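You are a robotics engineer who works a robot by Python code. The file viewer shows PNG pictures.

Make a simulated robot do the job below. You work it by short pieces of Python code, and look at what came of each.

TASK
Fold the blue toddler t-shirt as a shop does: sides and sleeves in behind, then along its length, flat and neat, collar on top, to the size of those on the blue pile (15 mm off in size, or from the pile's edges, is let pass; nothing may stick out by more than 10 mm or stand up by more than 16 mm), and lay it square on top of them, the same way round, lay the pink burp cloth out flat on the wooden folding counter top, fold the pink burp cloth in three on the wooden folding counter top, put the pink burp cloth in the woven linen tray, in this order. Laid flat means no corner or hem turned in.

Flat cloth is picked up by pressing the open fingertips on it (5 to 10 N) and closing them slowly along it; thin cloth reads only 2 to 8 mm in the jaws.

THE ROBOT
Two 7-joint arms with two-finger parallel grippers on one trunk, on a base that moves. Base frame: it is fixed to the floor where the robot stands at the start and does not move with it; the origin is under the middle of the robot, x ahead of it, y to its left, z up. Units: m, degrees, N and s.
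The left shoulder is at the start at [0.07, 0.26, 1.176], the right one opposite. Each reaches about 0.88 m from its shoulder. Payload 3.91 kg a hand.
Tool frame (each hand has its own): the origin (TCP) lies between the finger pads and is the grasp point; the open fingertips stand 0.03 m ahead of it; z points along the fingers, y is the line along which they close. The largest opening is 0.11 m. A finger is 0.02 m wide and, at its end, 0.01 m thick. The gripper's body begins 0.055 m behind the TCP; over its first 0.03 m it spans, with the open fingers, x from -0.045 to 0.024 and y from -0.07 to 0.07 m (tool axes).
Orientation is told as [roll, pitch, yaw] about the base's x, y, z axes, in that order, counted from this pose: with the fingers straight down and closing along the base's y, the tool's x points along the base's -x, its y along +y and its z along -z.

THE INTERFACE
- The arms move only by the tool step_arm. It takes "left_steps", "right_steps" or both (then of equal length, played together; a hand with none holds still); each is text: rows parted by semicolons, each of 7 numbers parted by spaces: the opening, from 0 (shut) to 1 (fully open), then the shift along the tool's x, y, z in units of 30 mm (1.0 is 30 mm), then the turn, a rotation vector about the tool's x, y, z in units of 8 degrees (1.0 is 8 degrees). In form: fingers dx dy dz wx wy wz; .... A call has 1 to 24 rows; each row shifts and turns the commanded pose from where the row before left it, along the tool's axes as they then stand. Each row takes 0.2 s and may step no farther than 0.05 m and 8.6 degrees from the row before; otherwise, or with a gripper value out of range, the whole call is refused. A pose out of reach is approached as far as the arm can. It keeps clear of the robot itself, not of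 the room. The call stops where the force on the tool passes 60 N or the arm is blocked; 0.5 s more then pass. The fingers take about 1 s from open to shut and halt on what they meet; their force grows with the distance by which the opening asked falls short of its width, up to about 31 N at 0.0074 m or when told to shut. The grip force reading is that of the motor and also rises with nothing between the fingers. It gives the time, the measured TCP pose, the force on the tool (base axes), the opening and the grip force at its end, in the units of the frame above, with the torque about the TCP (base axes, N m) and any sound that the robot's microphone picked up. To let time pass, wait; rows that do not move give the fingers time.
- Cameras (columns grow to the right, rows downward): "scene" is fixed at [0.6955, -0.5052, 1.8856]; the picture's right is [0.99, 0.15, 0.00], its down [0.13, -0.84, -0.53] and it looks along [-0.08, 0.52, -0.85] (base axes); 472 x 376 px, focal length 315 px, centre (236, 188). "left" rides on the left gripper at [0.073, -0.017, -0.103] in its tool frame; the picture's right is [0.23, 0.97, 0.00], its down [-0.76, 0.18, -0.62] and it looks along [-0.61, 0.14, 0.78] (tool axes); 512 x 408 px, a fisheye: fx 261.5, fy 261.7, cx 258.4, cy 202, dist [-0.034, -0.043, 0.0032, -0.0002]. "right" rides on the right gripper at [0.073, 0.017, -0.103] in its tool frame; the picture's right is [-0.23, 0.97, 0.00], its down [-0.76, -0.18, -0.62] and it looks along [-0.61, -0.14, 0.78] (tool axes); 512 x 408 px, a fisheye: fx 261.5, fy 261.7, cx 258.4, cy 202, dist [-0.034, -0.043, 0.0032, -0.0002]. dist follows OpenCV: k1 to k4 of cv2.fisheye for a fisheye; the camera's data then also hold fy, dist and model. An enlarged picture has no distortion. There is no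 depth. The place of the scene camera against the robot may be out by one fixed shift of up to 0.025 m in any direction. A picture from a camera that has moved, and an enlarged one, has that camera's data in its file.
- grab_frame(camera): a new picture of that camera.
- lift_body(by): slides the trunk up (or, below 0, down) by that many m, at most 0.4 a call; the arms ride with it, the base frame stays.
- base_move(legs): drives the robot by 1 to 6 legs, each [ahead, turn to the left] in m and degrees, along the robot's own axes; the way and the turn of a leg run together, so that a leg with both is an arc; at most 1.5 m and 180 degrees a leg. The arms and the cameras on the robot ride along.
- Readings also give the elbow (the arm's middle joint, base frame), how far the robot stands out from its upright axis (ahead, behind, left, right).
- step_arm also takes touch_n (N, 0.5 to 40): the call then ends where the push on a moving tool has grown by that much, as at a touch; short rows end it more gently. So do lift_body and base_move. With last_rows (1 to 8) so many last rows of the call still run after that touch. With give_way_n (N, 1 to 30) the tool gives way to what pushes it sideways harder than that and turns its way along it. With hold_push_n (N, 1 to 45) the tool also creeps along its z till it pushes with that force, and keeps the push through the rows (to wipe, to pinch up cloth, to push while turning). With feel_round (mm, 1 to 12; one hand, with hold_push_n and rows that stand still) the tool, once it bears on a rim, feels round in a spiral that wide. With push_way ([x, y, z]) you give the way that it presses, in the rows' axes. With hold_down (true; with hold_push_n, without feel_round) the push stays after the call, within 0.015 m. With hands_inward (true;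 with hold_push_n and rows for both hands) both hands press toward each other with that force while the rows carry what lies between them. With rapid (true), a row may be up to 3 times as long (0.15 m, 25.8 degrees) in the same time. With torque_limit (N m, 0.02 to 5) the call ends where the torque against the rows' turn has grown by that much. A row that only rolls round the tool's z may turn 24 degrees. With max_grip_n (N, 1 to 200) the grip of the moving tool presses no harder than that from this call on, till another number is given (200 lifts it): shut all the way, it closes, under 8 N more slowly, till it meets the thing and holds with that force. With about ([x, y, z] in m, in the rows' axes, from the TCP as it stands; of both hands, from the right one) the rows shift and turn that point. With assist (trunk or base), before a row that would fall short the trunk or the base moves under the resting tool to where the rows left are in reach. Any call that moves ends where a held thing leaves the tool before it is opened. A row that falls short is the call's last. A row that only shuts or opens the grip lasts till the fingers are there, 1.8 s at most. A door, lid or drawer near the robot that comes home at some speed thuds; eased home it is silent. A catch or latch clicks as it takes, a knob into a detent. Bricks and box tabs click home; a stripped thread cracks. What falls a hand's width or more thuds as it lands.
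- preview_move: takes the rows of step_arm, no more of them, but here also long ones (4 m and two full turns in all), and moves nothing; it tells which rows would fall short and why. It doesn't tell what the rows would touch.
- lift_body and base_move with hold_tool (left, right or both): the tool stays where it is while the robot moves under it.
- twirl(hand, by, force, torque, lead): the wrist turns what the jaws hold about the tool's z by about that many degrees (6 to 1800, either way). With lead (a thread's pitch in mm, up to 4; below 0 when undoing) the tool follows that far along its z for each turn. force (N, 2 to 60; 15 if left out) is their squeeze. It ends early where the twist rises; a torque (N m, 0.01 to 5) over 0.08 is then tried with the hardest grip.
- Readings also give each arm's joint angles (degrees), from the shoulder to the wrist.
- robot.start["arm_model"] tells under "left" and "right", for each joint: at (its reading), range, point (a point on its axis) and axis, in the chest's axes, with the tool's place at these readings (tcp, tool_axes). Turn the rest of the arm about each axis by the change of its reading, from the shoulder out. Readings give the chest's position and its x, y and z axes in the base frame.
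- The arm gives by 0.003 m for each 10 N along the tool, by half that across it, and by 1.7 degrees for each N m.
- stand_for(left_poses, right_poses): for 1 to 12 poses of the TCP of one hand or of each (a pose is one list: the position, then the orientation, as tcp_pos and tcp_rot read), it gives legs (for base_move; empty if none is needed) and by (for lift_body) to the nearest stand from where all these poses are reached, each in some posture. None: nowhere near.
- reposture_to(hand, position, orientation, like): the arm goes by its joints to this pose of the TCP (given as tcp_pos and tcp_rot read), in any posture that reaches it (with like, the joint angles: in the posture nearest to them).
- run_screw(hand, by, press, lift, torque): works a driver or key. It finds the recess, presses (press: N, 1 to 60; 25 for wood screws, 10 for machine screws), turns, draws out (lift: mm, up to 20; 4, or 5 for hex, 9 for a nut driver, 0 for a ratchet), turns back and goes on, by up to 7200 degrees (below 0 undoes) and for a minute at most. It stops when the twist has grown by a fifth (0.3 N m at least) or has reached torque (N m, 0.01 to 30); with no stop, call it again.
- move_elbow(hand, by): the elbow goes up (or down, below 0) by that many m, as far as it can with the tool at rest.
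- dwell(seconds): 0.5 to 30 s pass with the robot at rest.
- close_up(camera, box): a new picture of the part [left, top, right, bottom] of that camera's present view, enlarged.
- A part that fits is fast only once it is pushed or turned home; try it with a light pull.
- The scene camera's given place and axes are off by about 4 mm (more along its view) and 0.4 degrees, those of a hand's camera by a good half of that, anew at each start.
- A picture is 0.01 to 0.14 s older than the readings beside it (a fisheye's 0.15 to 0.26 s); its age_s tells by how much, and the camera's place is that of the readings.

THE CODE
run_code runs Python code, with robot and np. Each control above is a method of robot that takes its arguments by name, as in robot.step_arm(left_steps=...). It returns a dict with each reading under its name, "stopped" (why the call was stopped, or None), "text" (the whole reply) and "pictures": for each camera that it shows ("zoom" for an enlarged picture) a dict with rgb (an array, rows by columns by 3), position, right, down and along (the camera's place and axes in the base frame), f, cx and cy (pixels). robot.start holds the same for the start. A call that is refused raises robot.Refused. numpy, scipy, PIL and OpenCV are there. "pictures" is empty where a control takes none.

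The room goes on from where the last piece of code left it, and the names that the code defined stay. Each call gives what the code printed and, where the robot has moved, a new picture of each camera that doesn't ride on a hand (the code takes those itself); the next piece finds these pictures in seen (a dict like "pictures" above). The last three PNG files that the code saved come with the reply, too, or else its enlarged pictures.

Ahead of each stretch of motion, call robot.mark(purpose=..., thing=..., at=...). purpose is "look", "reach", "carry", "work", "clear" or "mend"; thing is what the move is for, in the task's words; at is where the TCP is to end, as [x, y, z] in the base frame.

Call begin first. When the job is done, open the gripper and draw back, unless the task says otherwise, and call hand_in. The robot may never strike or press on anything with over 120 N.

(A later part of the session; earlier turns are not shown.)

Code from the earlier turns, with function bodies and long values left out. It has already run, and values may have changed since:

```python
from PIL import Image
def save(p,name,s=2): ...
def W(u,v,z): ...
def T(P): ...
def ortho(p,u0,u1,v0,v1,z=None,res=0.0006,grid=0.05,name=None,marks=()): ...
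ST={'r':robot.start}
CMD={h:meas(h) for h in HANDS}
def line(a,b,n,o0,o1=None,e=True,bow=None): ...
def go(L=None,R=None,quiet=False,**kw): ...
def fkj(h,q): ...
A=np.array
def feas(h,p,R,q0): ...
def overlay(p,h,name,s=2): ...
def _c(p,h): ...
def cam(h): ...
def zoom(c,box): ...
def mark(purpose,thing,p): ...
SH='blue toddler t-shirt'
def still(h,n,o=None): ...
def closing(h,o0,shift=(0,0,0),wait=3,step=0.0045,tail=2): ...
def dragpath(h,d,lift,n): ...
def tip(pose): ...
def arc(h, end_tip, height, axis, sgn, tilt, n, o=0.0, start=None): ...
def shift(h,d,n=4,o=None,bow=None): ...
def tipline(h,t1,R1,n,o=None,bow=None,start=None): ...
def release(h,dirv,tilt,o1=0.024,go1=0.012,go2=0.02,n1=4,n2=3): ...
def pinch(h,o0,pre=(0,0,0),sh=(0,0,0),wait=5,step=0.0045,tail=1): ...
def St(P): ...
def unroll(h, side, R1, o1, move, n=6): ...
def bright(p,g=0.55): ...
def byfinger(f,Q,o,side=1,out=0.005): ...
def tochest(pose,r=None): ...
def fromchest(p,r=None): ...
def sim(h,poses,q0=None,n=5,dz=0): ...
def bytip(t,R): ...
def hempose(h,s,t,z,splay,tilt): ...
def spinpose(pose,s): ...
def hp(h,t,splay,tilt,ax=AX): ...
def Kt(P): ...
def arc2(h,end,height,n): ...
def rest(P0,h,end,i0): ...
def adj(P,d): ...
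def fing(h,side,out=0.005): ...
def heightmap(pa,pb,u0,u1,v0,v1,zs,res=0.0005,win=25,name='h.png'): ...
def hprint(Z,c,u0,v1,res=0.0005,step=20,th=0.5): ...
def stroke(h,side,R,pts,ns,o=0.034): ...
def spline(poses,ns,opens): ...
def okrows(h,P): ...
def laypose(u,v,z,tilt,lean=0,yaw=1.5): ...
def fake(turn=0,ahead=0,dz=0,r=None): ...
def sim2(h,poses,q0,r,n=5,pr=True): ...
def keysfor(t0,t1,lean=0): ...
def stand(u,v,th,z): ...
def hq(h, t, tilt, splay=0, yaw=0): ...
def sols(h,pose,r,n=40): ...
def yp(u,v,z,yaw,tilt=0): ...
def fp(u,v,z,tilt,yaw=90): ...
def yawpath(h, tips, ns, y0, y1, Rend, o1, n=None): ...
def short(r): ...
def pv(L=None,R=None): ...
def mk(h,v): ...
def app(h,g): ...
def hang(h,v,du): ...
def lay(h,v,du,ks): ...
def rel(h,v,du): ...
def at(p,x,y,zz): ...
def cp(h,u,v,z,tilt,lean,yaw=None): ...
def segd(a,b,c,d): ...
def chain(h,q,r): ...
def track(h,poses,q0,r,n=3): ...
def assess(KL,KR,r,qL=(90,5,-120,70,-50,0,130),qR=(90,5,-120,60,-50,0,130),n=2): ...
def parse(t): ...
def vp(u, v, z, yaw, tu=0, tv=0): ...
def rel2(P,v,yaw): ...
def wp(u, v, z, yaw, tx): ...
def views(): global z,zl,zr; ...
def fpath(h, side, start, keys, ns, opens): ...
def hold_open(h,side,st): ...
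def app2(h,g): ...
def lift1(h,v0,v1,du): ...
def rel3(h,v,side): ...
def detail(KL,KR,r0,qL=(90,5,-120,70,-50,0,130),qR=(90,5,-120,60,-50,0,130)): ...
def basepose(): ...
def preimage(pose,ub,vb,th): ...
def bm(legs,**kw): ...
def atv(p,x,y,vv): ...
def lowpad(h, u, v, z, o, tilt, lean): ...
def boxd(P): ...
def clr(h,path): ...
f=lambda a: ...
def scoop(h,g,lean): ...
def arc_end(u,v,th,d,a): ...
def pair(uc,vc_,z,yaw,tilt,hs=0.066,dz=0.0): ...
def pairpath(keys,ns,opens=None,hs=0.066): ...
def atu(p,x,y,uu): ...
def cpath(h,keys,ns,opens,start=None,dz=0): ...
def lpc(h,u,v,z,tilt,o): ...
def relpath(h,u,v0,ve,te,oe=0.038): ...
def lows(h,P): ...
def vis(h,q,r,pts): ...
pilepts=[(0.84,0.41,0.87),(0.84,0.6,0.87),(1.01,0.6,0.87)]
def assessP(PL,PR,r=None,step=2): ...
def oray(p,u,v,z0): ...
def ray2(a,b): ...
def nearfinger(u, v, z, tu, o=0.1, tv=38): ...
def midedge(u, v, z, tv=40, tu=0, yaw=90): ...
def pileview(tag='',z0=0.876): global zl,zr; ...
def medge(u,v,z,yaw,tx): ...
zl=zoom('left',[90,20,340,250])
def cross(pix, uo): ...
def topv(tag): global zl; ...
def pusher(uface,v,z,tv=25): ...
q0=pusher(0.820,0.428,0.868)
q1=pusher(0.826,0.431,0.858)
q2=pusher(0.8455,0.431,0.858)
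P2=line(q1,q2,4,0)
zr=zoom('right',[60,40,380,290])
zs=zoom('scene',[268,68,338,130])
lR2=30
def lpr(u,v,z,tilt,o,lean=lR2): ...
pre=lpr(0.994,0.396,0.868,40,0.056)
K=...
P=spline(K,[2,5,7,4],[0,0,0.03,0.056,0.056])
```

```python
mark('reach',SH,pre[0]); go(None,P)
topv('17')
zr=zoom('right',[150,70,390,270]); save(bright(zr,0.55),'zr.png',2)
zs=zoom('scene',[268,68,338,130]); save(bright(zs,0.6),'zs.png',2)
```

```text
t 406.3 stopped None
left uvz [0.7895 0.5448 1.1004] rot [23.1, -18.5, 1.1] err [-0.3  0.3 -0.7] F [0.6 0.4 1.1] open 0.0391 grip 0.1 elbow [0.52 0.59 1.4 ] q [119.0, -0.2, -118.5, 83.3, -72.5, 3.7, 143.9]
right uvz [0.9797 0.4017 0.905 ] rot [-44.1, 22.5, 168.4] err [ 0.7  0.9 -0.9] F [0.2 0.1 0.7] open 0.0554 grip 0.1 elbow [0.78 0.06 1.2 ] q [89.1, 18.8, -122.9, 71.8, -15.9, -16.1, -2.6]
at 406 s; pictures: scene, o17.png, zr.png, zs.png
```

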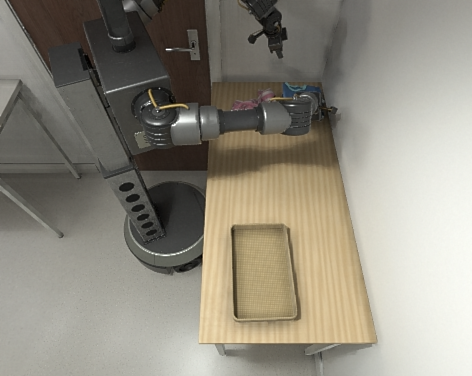

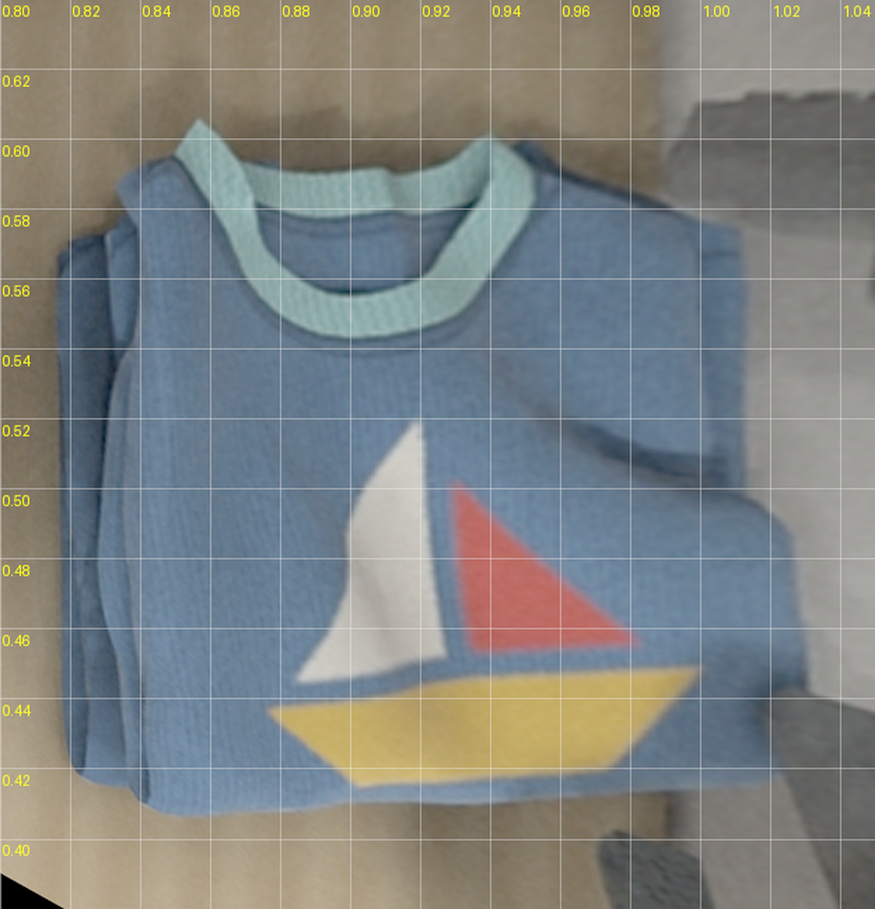

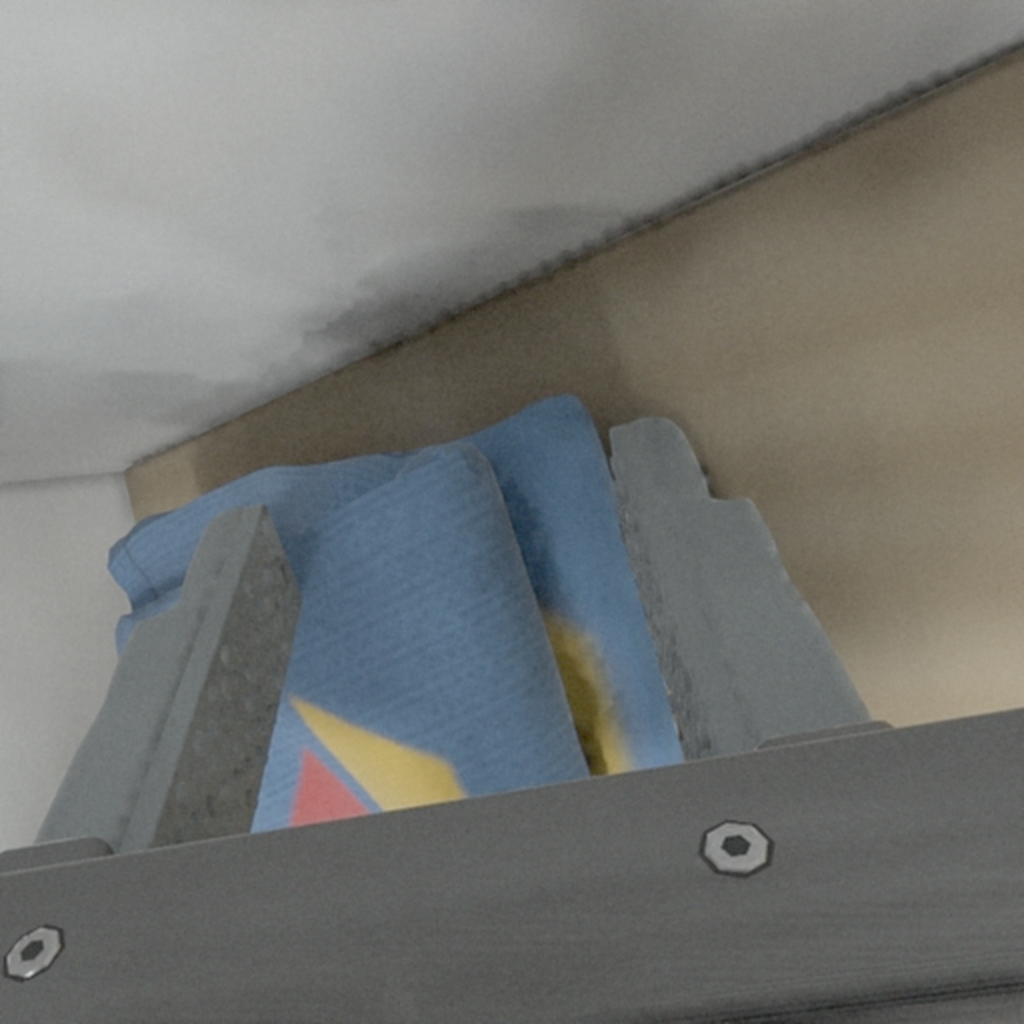

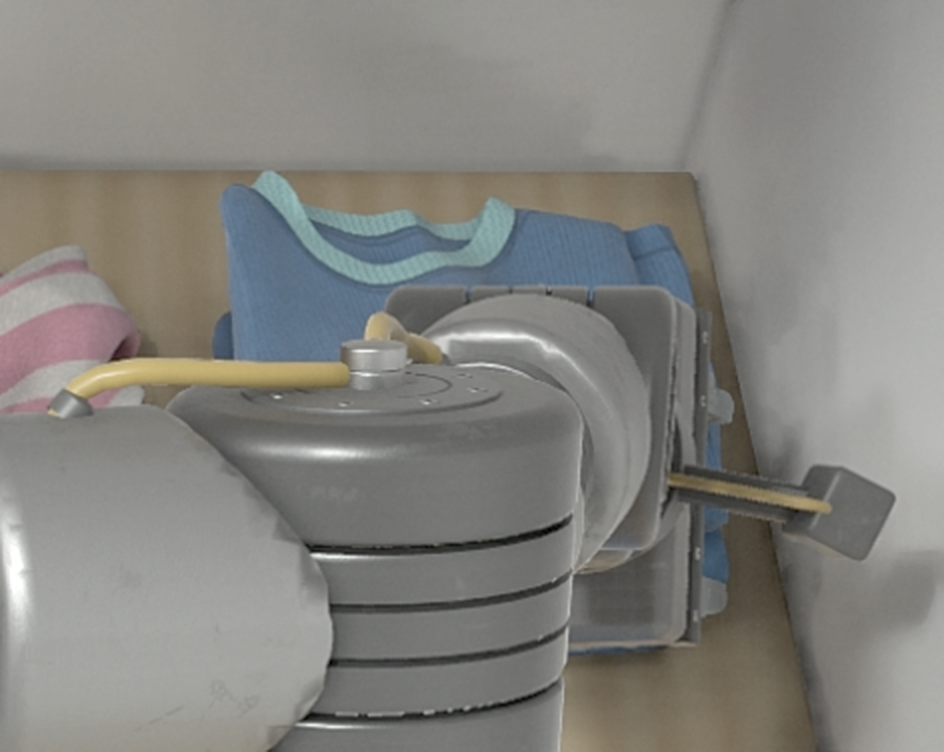

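```python
for nm,(x,y) in dict(ring=(468,444),nose=(520,550),pile=(575,397),low=(270,467),hem=(110,555)).items(): print(nm,[f(at(zr,x,y,zz)) for zz in (0.85,0.862,0.872,0.88)])
K=[pre,lpr(0.994,0.412,0.8725,40,0.042),lpr(0.994,0.421,0.8745,40,0.022),cp('right',0.994,0.427,0.879,40,lR2)]
P=spline(K,[3,2,2],[0.056,0.042,0.022,0.0]); P+=[P[-1]]*2
print(lows('right',P)[:,3:].T)
mark('reach',SH,K[-1][0]); go(None,P)
topv('18'); save(np.hstack([A(Image.open('o17.png')),A(Image.open('o18.png'))]),'o.png',1)
zr=zoom('right',[150,70,390,270]); save(bright(zr,0.55),'zr.png',2)
zs=zoom('scene',[268,68,338,130]); save(bright(zs,0.6),'zs.png',2)
```

```text
ring [[1.01, 0.445, 0.85], [1.009, 0.433, 0.862], [1.007, 0.423, 0.872], [1.006, 0.415, 0.88]]
nose [[0.986, 0.436, 0.85], [0.987, 0.425, 0.862], [0.987, 0.416, 0.872], [0.987, 0.408, 0.88]]
pile [[1.013, 0.415, 0.85], [1.011, 0.406, 0.862], [1.009, 0.398, 0.872], [1.008, 0.392, 0.88]]
low [[1.02, 0.521, 0.85], [1.017, 0.502, 0.862], [1.015, 0.487, 0.872], [1.014, 0.475, 0.88]]
hem [[1.01, 0.638, 0.85], [1.008, 0.609, 0.862], [1.007, 0.586, 0.872], [1.006, 0.567, 0.88]]
[[0.985 0.985 0.985 0.985 0.985 0.985 0.985 0.985 0.985]
 [0.396 0.402 0.408 0.412 0.417 0.42  0.423 0.423 0.423]
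 [0.859 0.86  0.862 0.863 0.864 0.866 0.869 0.869 0.869]]
t 408.3 stopped None
left uvz [0.7892 0.5447 1.1006] rot [23.1, -18.5, 1.1] err [-0.6  0.3 -0.5] F [0.4 0.6 1.1] open 0.0391 grip 0.0 elbow [0.52 0.59 1.4 ] q [119.0, -0.2, -118.5, 83.3, -72.5, 3.7, 143.9]
right uvz [0.9793 0.4102 0.8989] rot [-44.3, 22.5, 168.0] err [ 0.3 -0.1 -0. ] F [0.1 0.3 3. ] open 0.0078 grip 14.0 elbow [0.78 0.07 1.2 ] q [87.9, 17.4, -122.5, 69.8, -16.0, -16.2, -2.5]
at 408 s; pictures: scene, o.png, zr.png, zs.png
```

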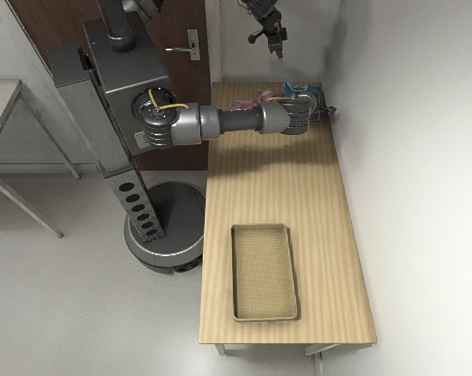

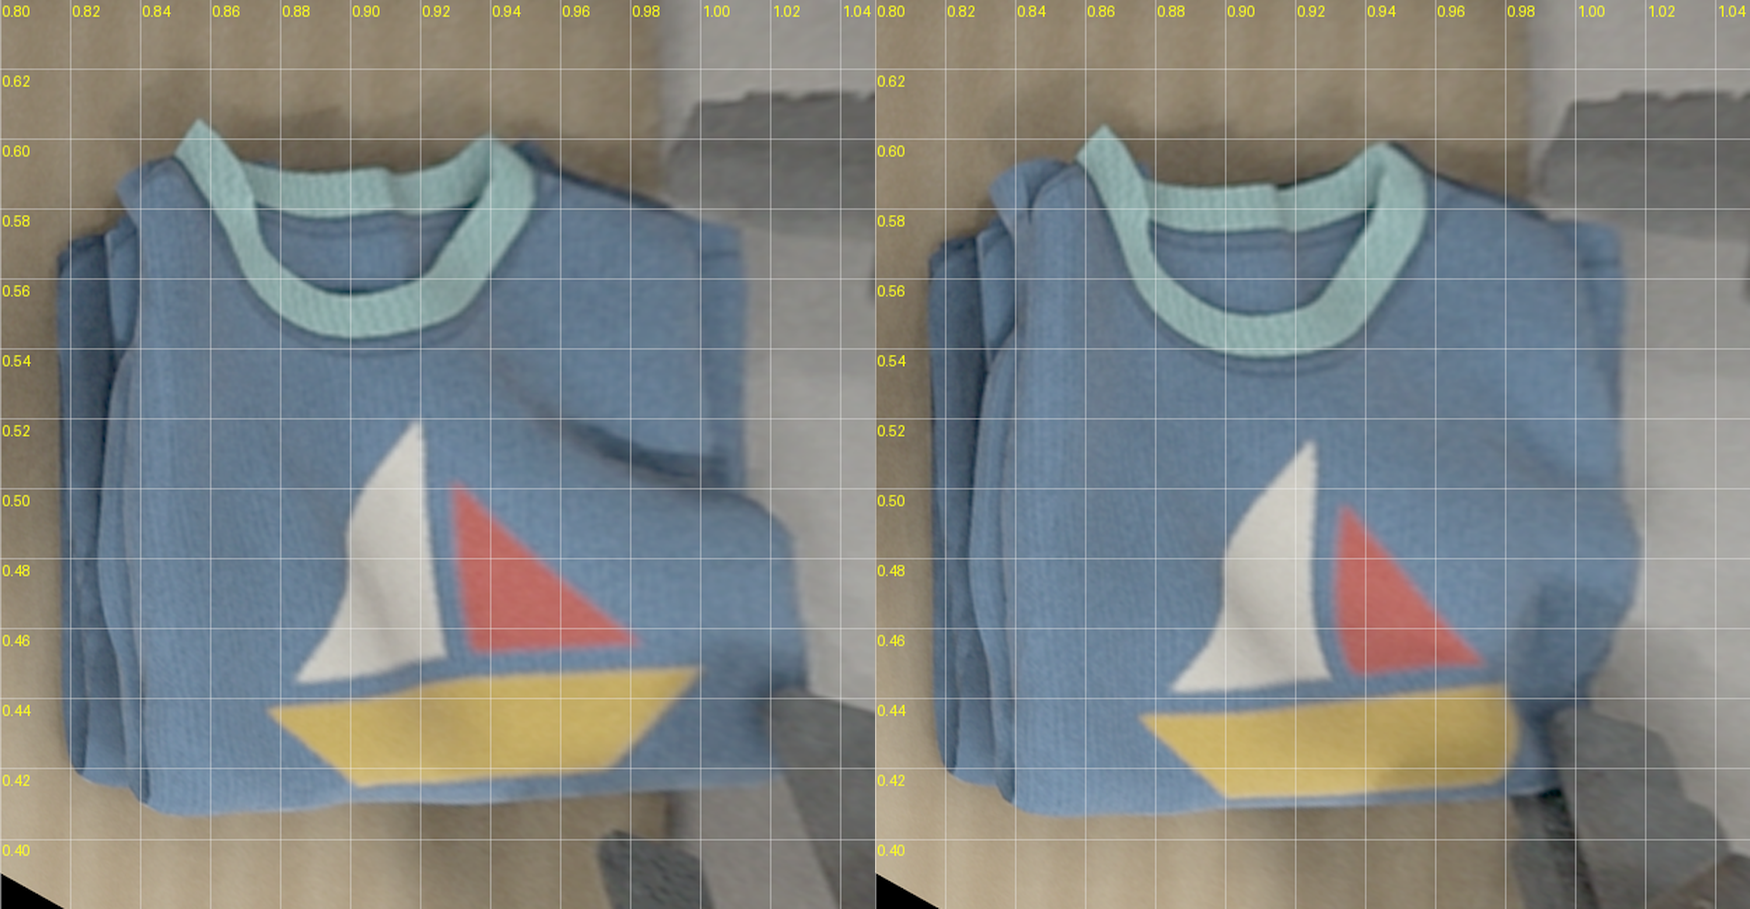

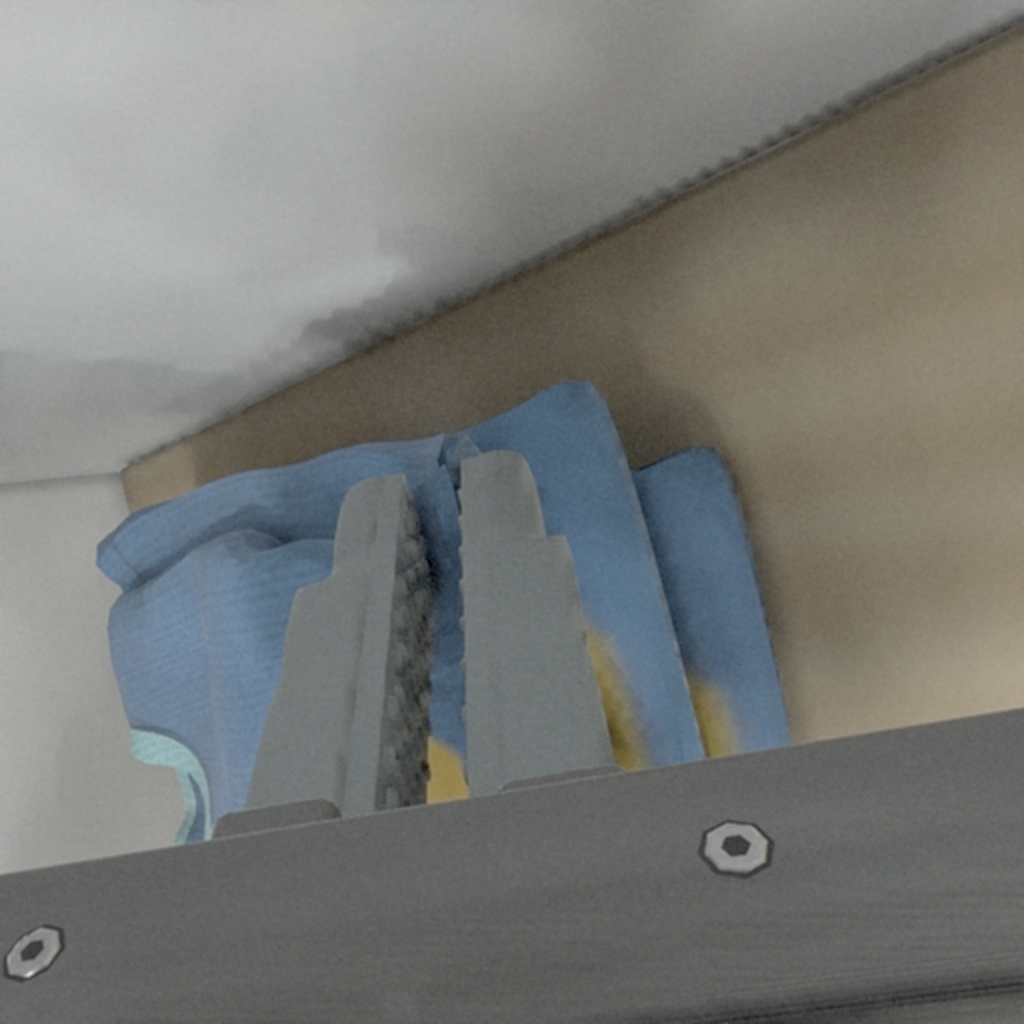

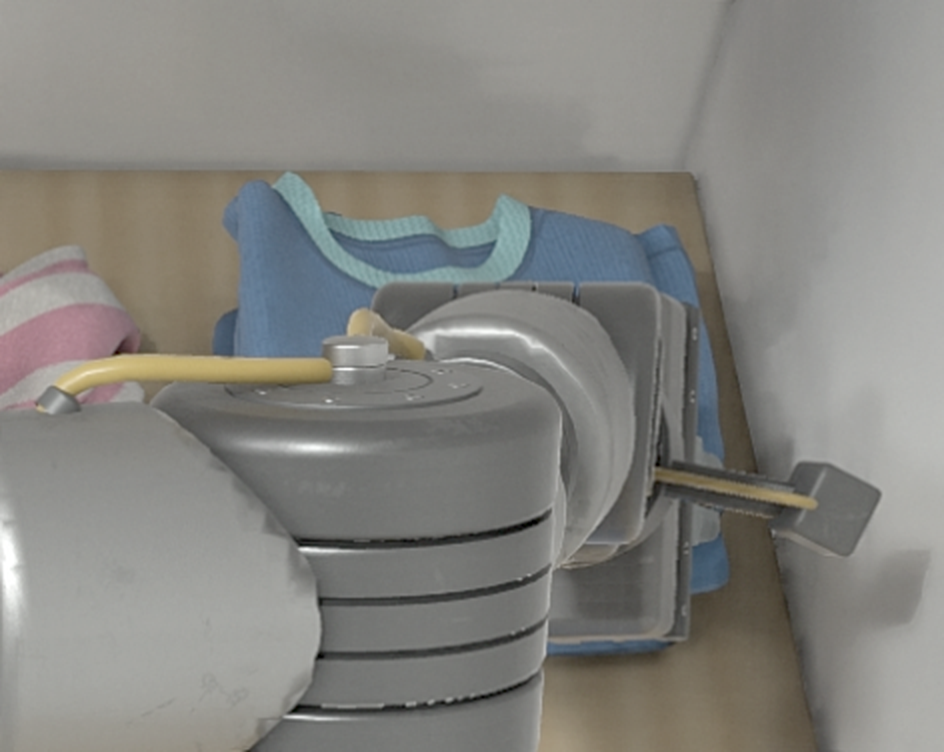

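```python
k5=cp('right',1.006,0.426,0.880,40,lR2)
mark('work',SH,k5[0]); go(None,line(CMD['right'],k5,4,0))
topv('19'); save(np.hstack([A(Image.open('o18.png')),A(Image.open('o19.png'))]),'o.png',1)
zr=zoom('right',[150,70,390,270]); save(bright(zr,0.55),'zr.png',2)
save(bright(zl,0.55),'zl.png',2)
```

```text
t 409.5 stopped None
left uvz [0.7892 0.5447 1.1006] rot [23.1, -18.5, 1.1] err [-0.6  0.3 -0.5] F [0.4 0.6 1. ] open 0.0391 grip 0.1 elbow [0.52 0.59 1.4 ] q [119.0, -0.2, -118.5, 83.3, -72.6, 3.7, 143.9]
right uvz [0.9915 0.4094 0.8999] rot [-44.2, 22.4, 168.1] err [ 0.5  0.1 -0. ] F [-0.9  0.1  1.7] open 0.0077 grip 12.8 elbow [0.78 0.07 1.2 ] q [87.6, 16.9, -122.3, 66.7, -15.9, -13.6, -3.3]
at 410 s; pictures: scene, o.png, zr.png, zl.png
```

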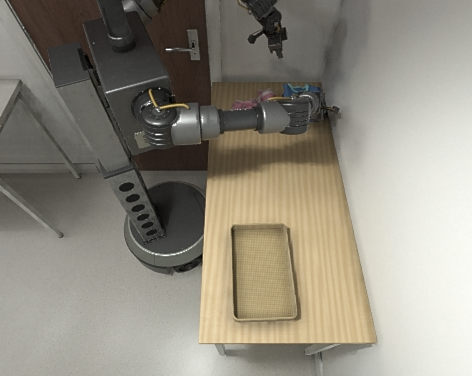

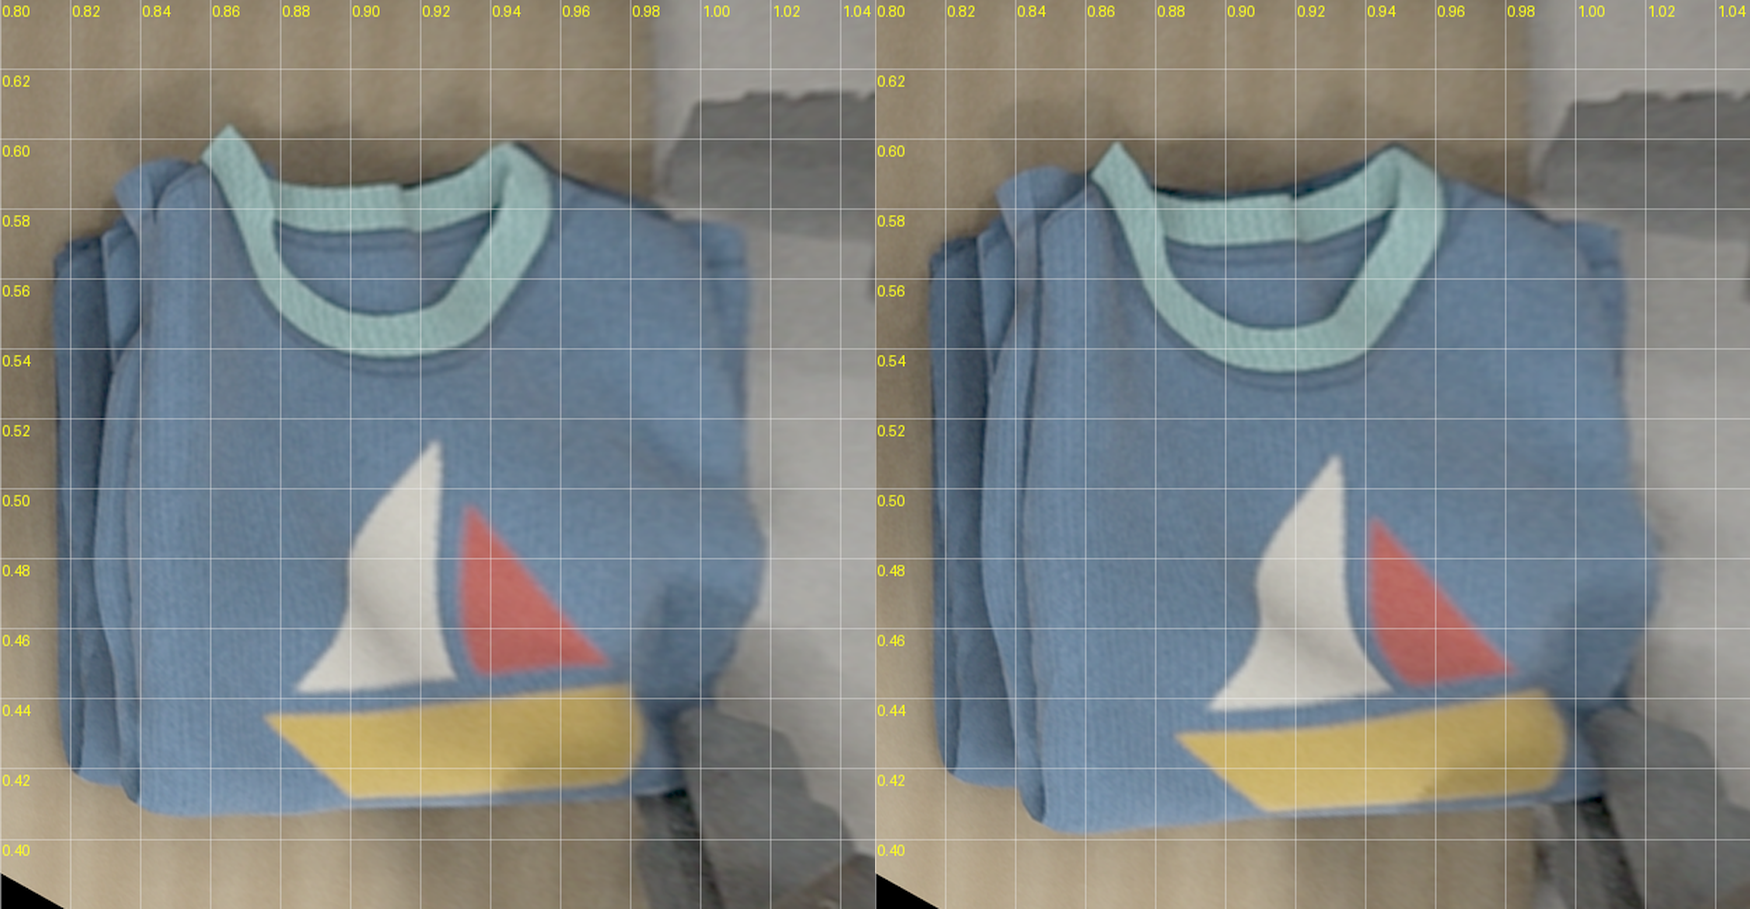

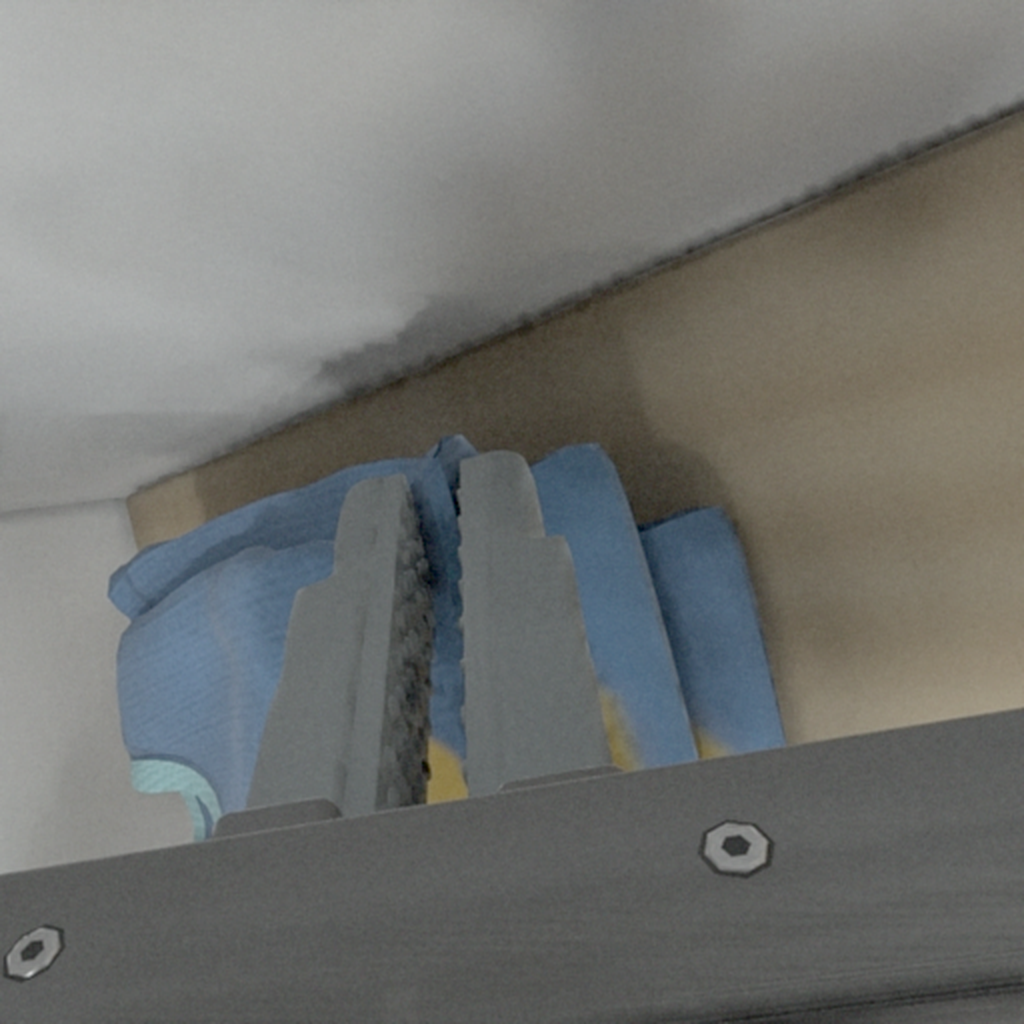

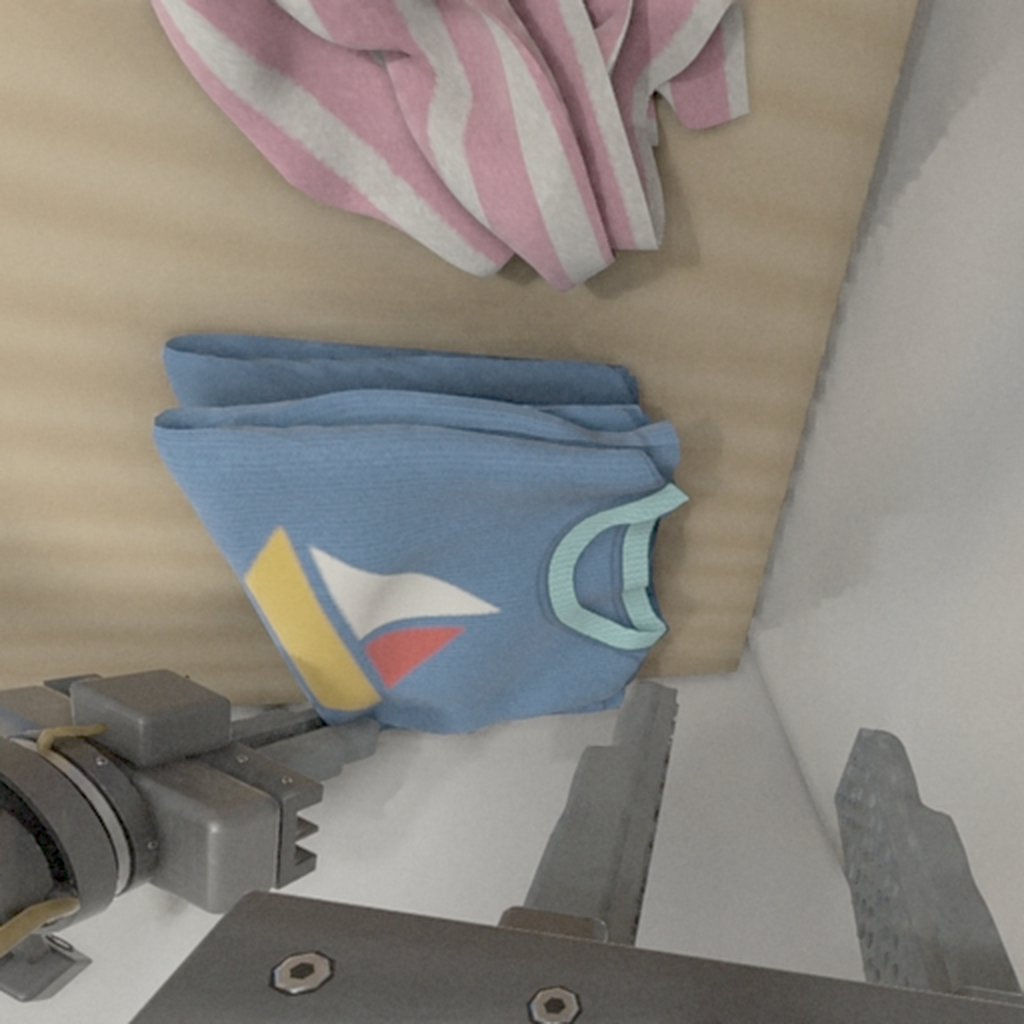

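```python
k6=cp('right',1.010,0.428,0.880,40,lR2)
K=[k6,lpr(1.009,0.416,0.876,40,0.028),lpr(1.006,0.400,0.878,40,0.05),cp('right',0.985,0.405,0.95,36,28)]
P=line(CMD['right'],k6,2,0)+spline(K,[2,2,4],[0.008,0.028,0.05,0.04])
print(pv(None,P)); mark('clear',SH,K[-1][0]); go(None,P)
topv('20'); save(np.hstack([A(Image.open('o19.png')),A(Image.open('o20.png'))]),'o.png',1)
zr=zoom('right',[100,40,400,290]); save(bright(zr,0.55),'zr.png',2)
zs=zoom('scene',[268,68,338,130]); save(bright(zs,0.6),'zs.png',2)
```

```text
OK
t 412.2 stopped None
left uvz [0.7895 0.5447 1.1004] rot [23.1, -18.5, 1.1] err [-0.3  0.2 -0.7] F [0.5 0.4 1.1] open 0.0391 grip 0.0 elbow [0.52 0.59 1.4 ] q [119.0, -0.2, -118.5, 83.3, -72.6, 3.7, 143.9]
right uvz [0.9719 0.3897 0.971 ] rot [-39.6, 22.4, 170.9] err [ 1.   0.2 -0.4] F [-0.3 -0.1  0.9] open 0.0403 grip 0.1 elbow [0.78 0.05 1.26] q [97.3, 21.2, -119.7, 78.7, -27.9, -13.9, 0.5]
at 412 s; pictures: scene, o.png, zr.png, zs.png
```

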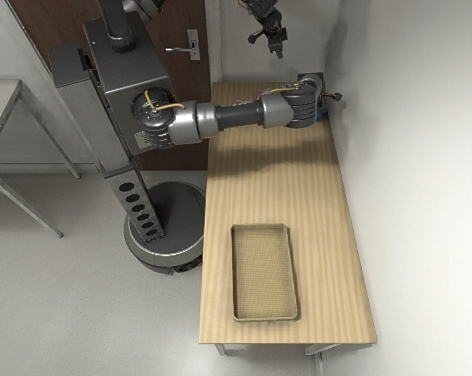

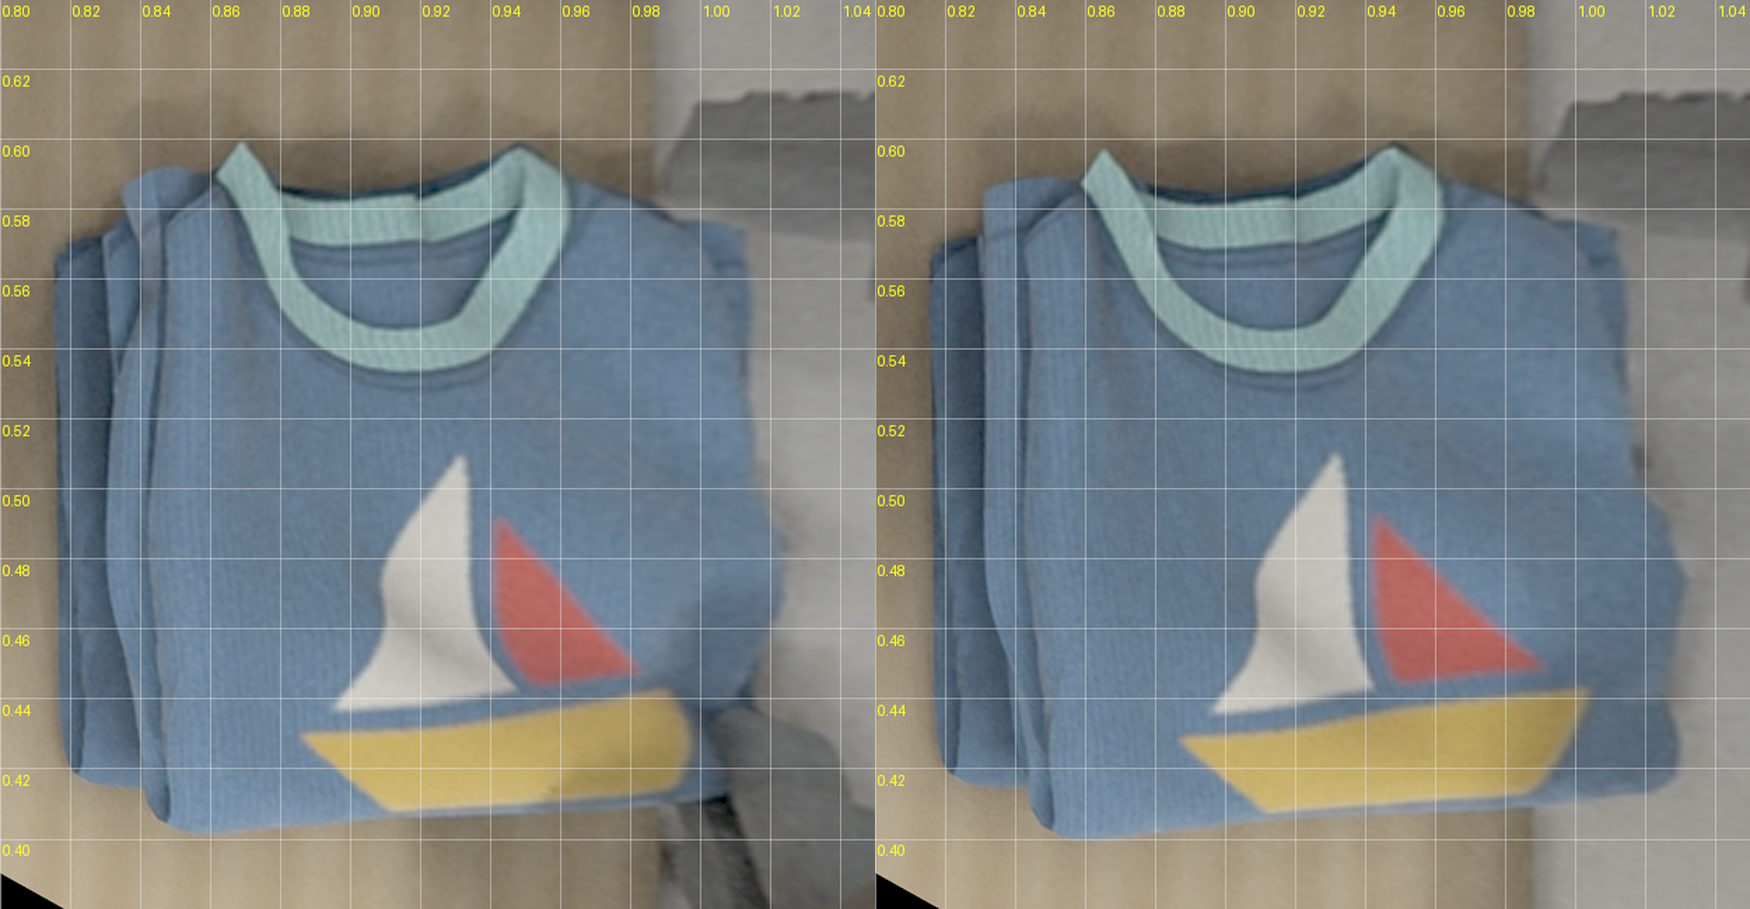

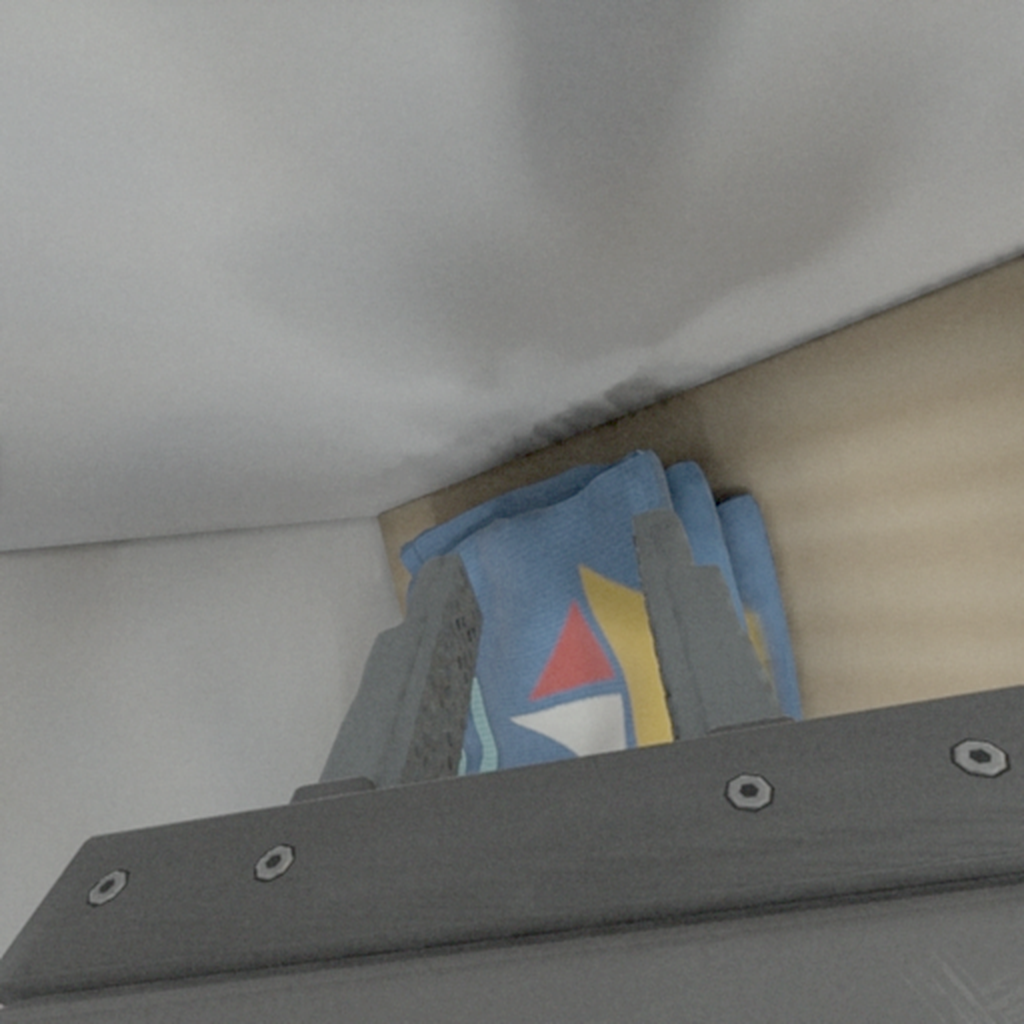

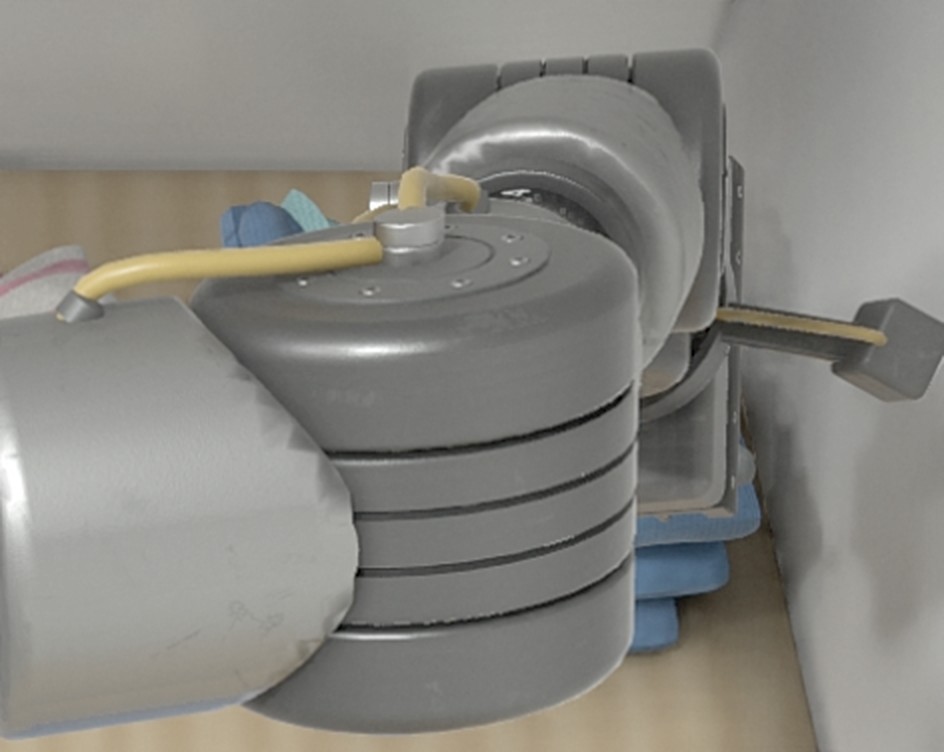

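```python
KR2=[CMD['right'],vp(0.85,0.33,1.0,135,24,26),vp(0.68,0.32,1.01,95,24,16)]
PR=spline(KR2,[7,7],[0.04,0.04,0.04]); print(okrows('right',PR),pv(None,PR)); a,b=assessP(None,PR); print(vis('right',b[-1][0],ST['r'],pilepts))
mark('clear',SH,KR2[-1][0]); go(None,PR)
zs=zoom('scene',[268,68,338,130]); topv('21')
ortho(zs,0.80,1.05,0.38,0.64,z=0.876,res=0.0004,grid=0.02,name='ob.png'); save(bright(A(Image.open('ob.png')),0.6),'ob.png',1.4)
save(np.hstack([A(Image.open('o21.png')),A(Image.open('ob.png'))]),'o.png',1); save(bright(zs,0.6),'zs.png',2)
zr=zoom('right',[105,85,265,215]); save(bright(zr,0.55),'zr.png',2)
```

```text
(np.float64(0.0293), np.float64(5.96)) OK
{'eL': 0.0, 'eR': 0.0001, 'mL': 17.0, 'mR': 7.0, 'd': 0.09, 'wall': 0.037} end q [ 122.   -2. -124.   85.  -67.    7.  146.] [ 125.    2. -120.  137.  -61.  -19.  151.] elbows [0.52 0.58 1.41] [0.7  0.14 1.43]
0.063
t 415.4 stopped None
left uvz [0.7888 0.5448 1.1008] rot [23.1, -18.5, 1.1] err [-1.   0.3 -0.3] F [0.3 1.  1. ] open 0.0391 grip 0.0 elbow [0.52 0.59 1.4 ] q [119.0, -0.3, -118.5, 83.3, -72.5, 3.7, 143.9]
right uvz [0.6676 0.3125 1.0367] rot [-25.3, -13.9, 103.2] err [-0.2  0.1  0.4] F [-0.3  0.2  0.5] open 0.0403 grip 0.0 elbow [0.71 0.14 1.42] q [121.6, 4.0, -115.3, 137.3, -66.9, -18.4, 151.8]
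at 415 s; pictures: scene, o.png, zs.png, zr.png
```

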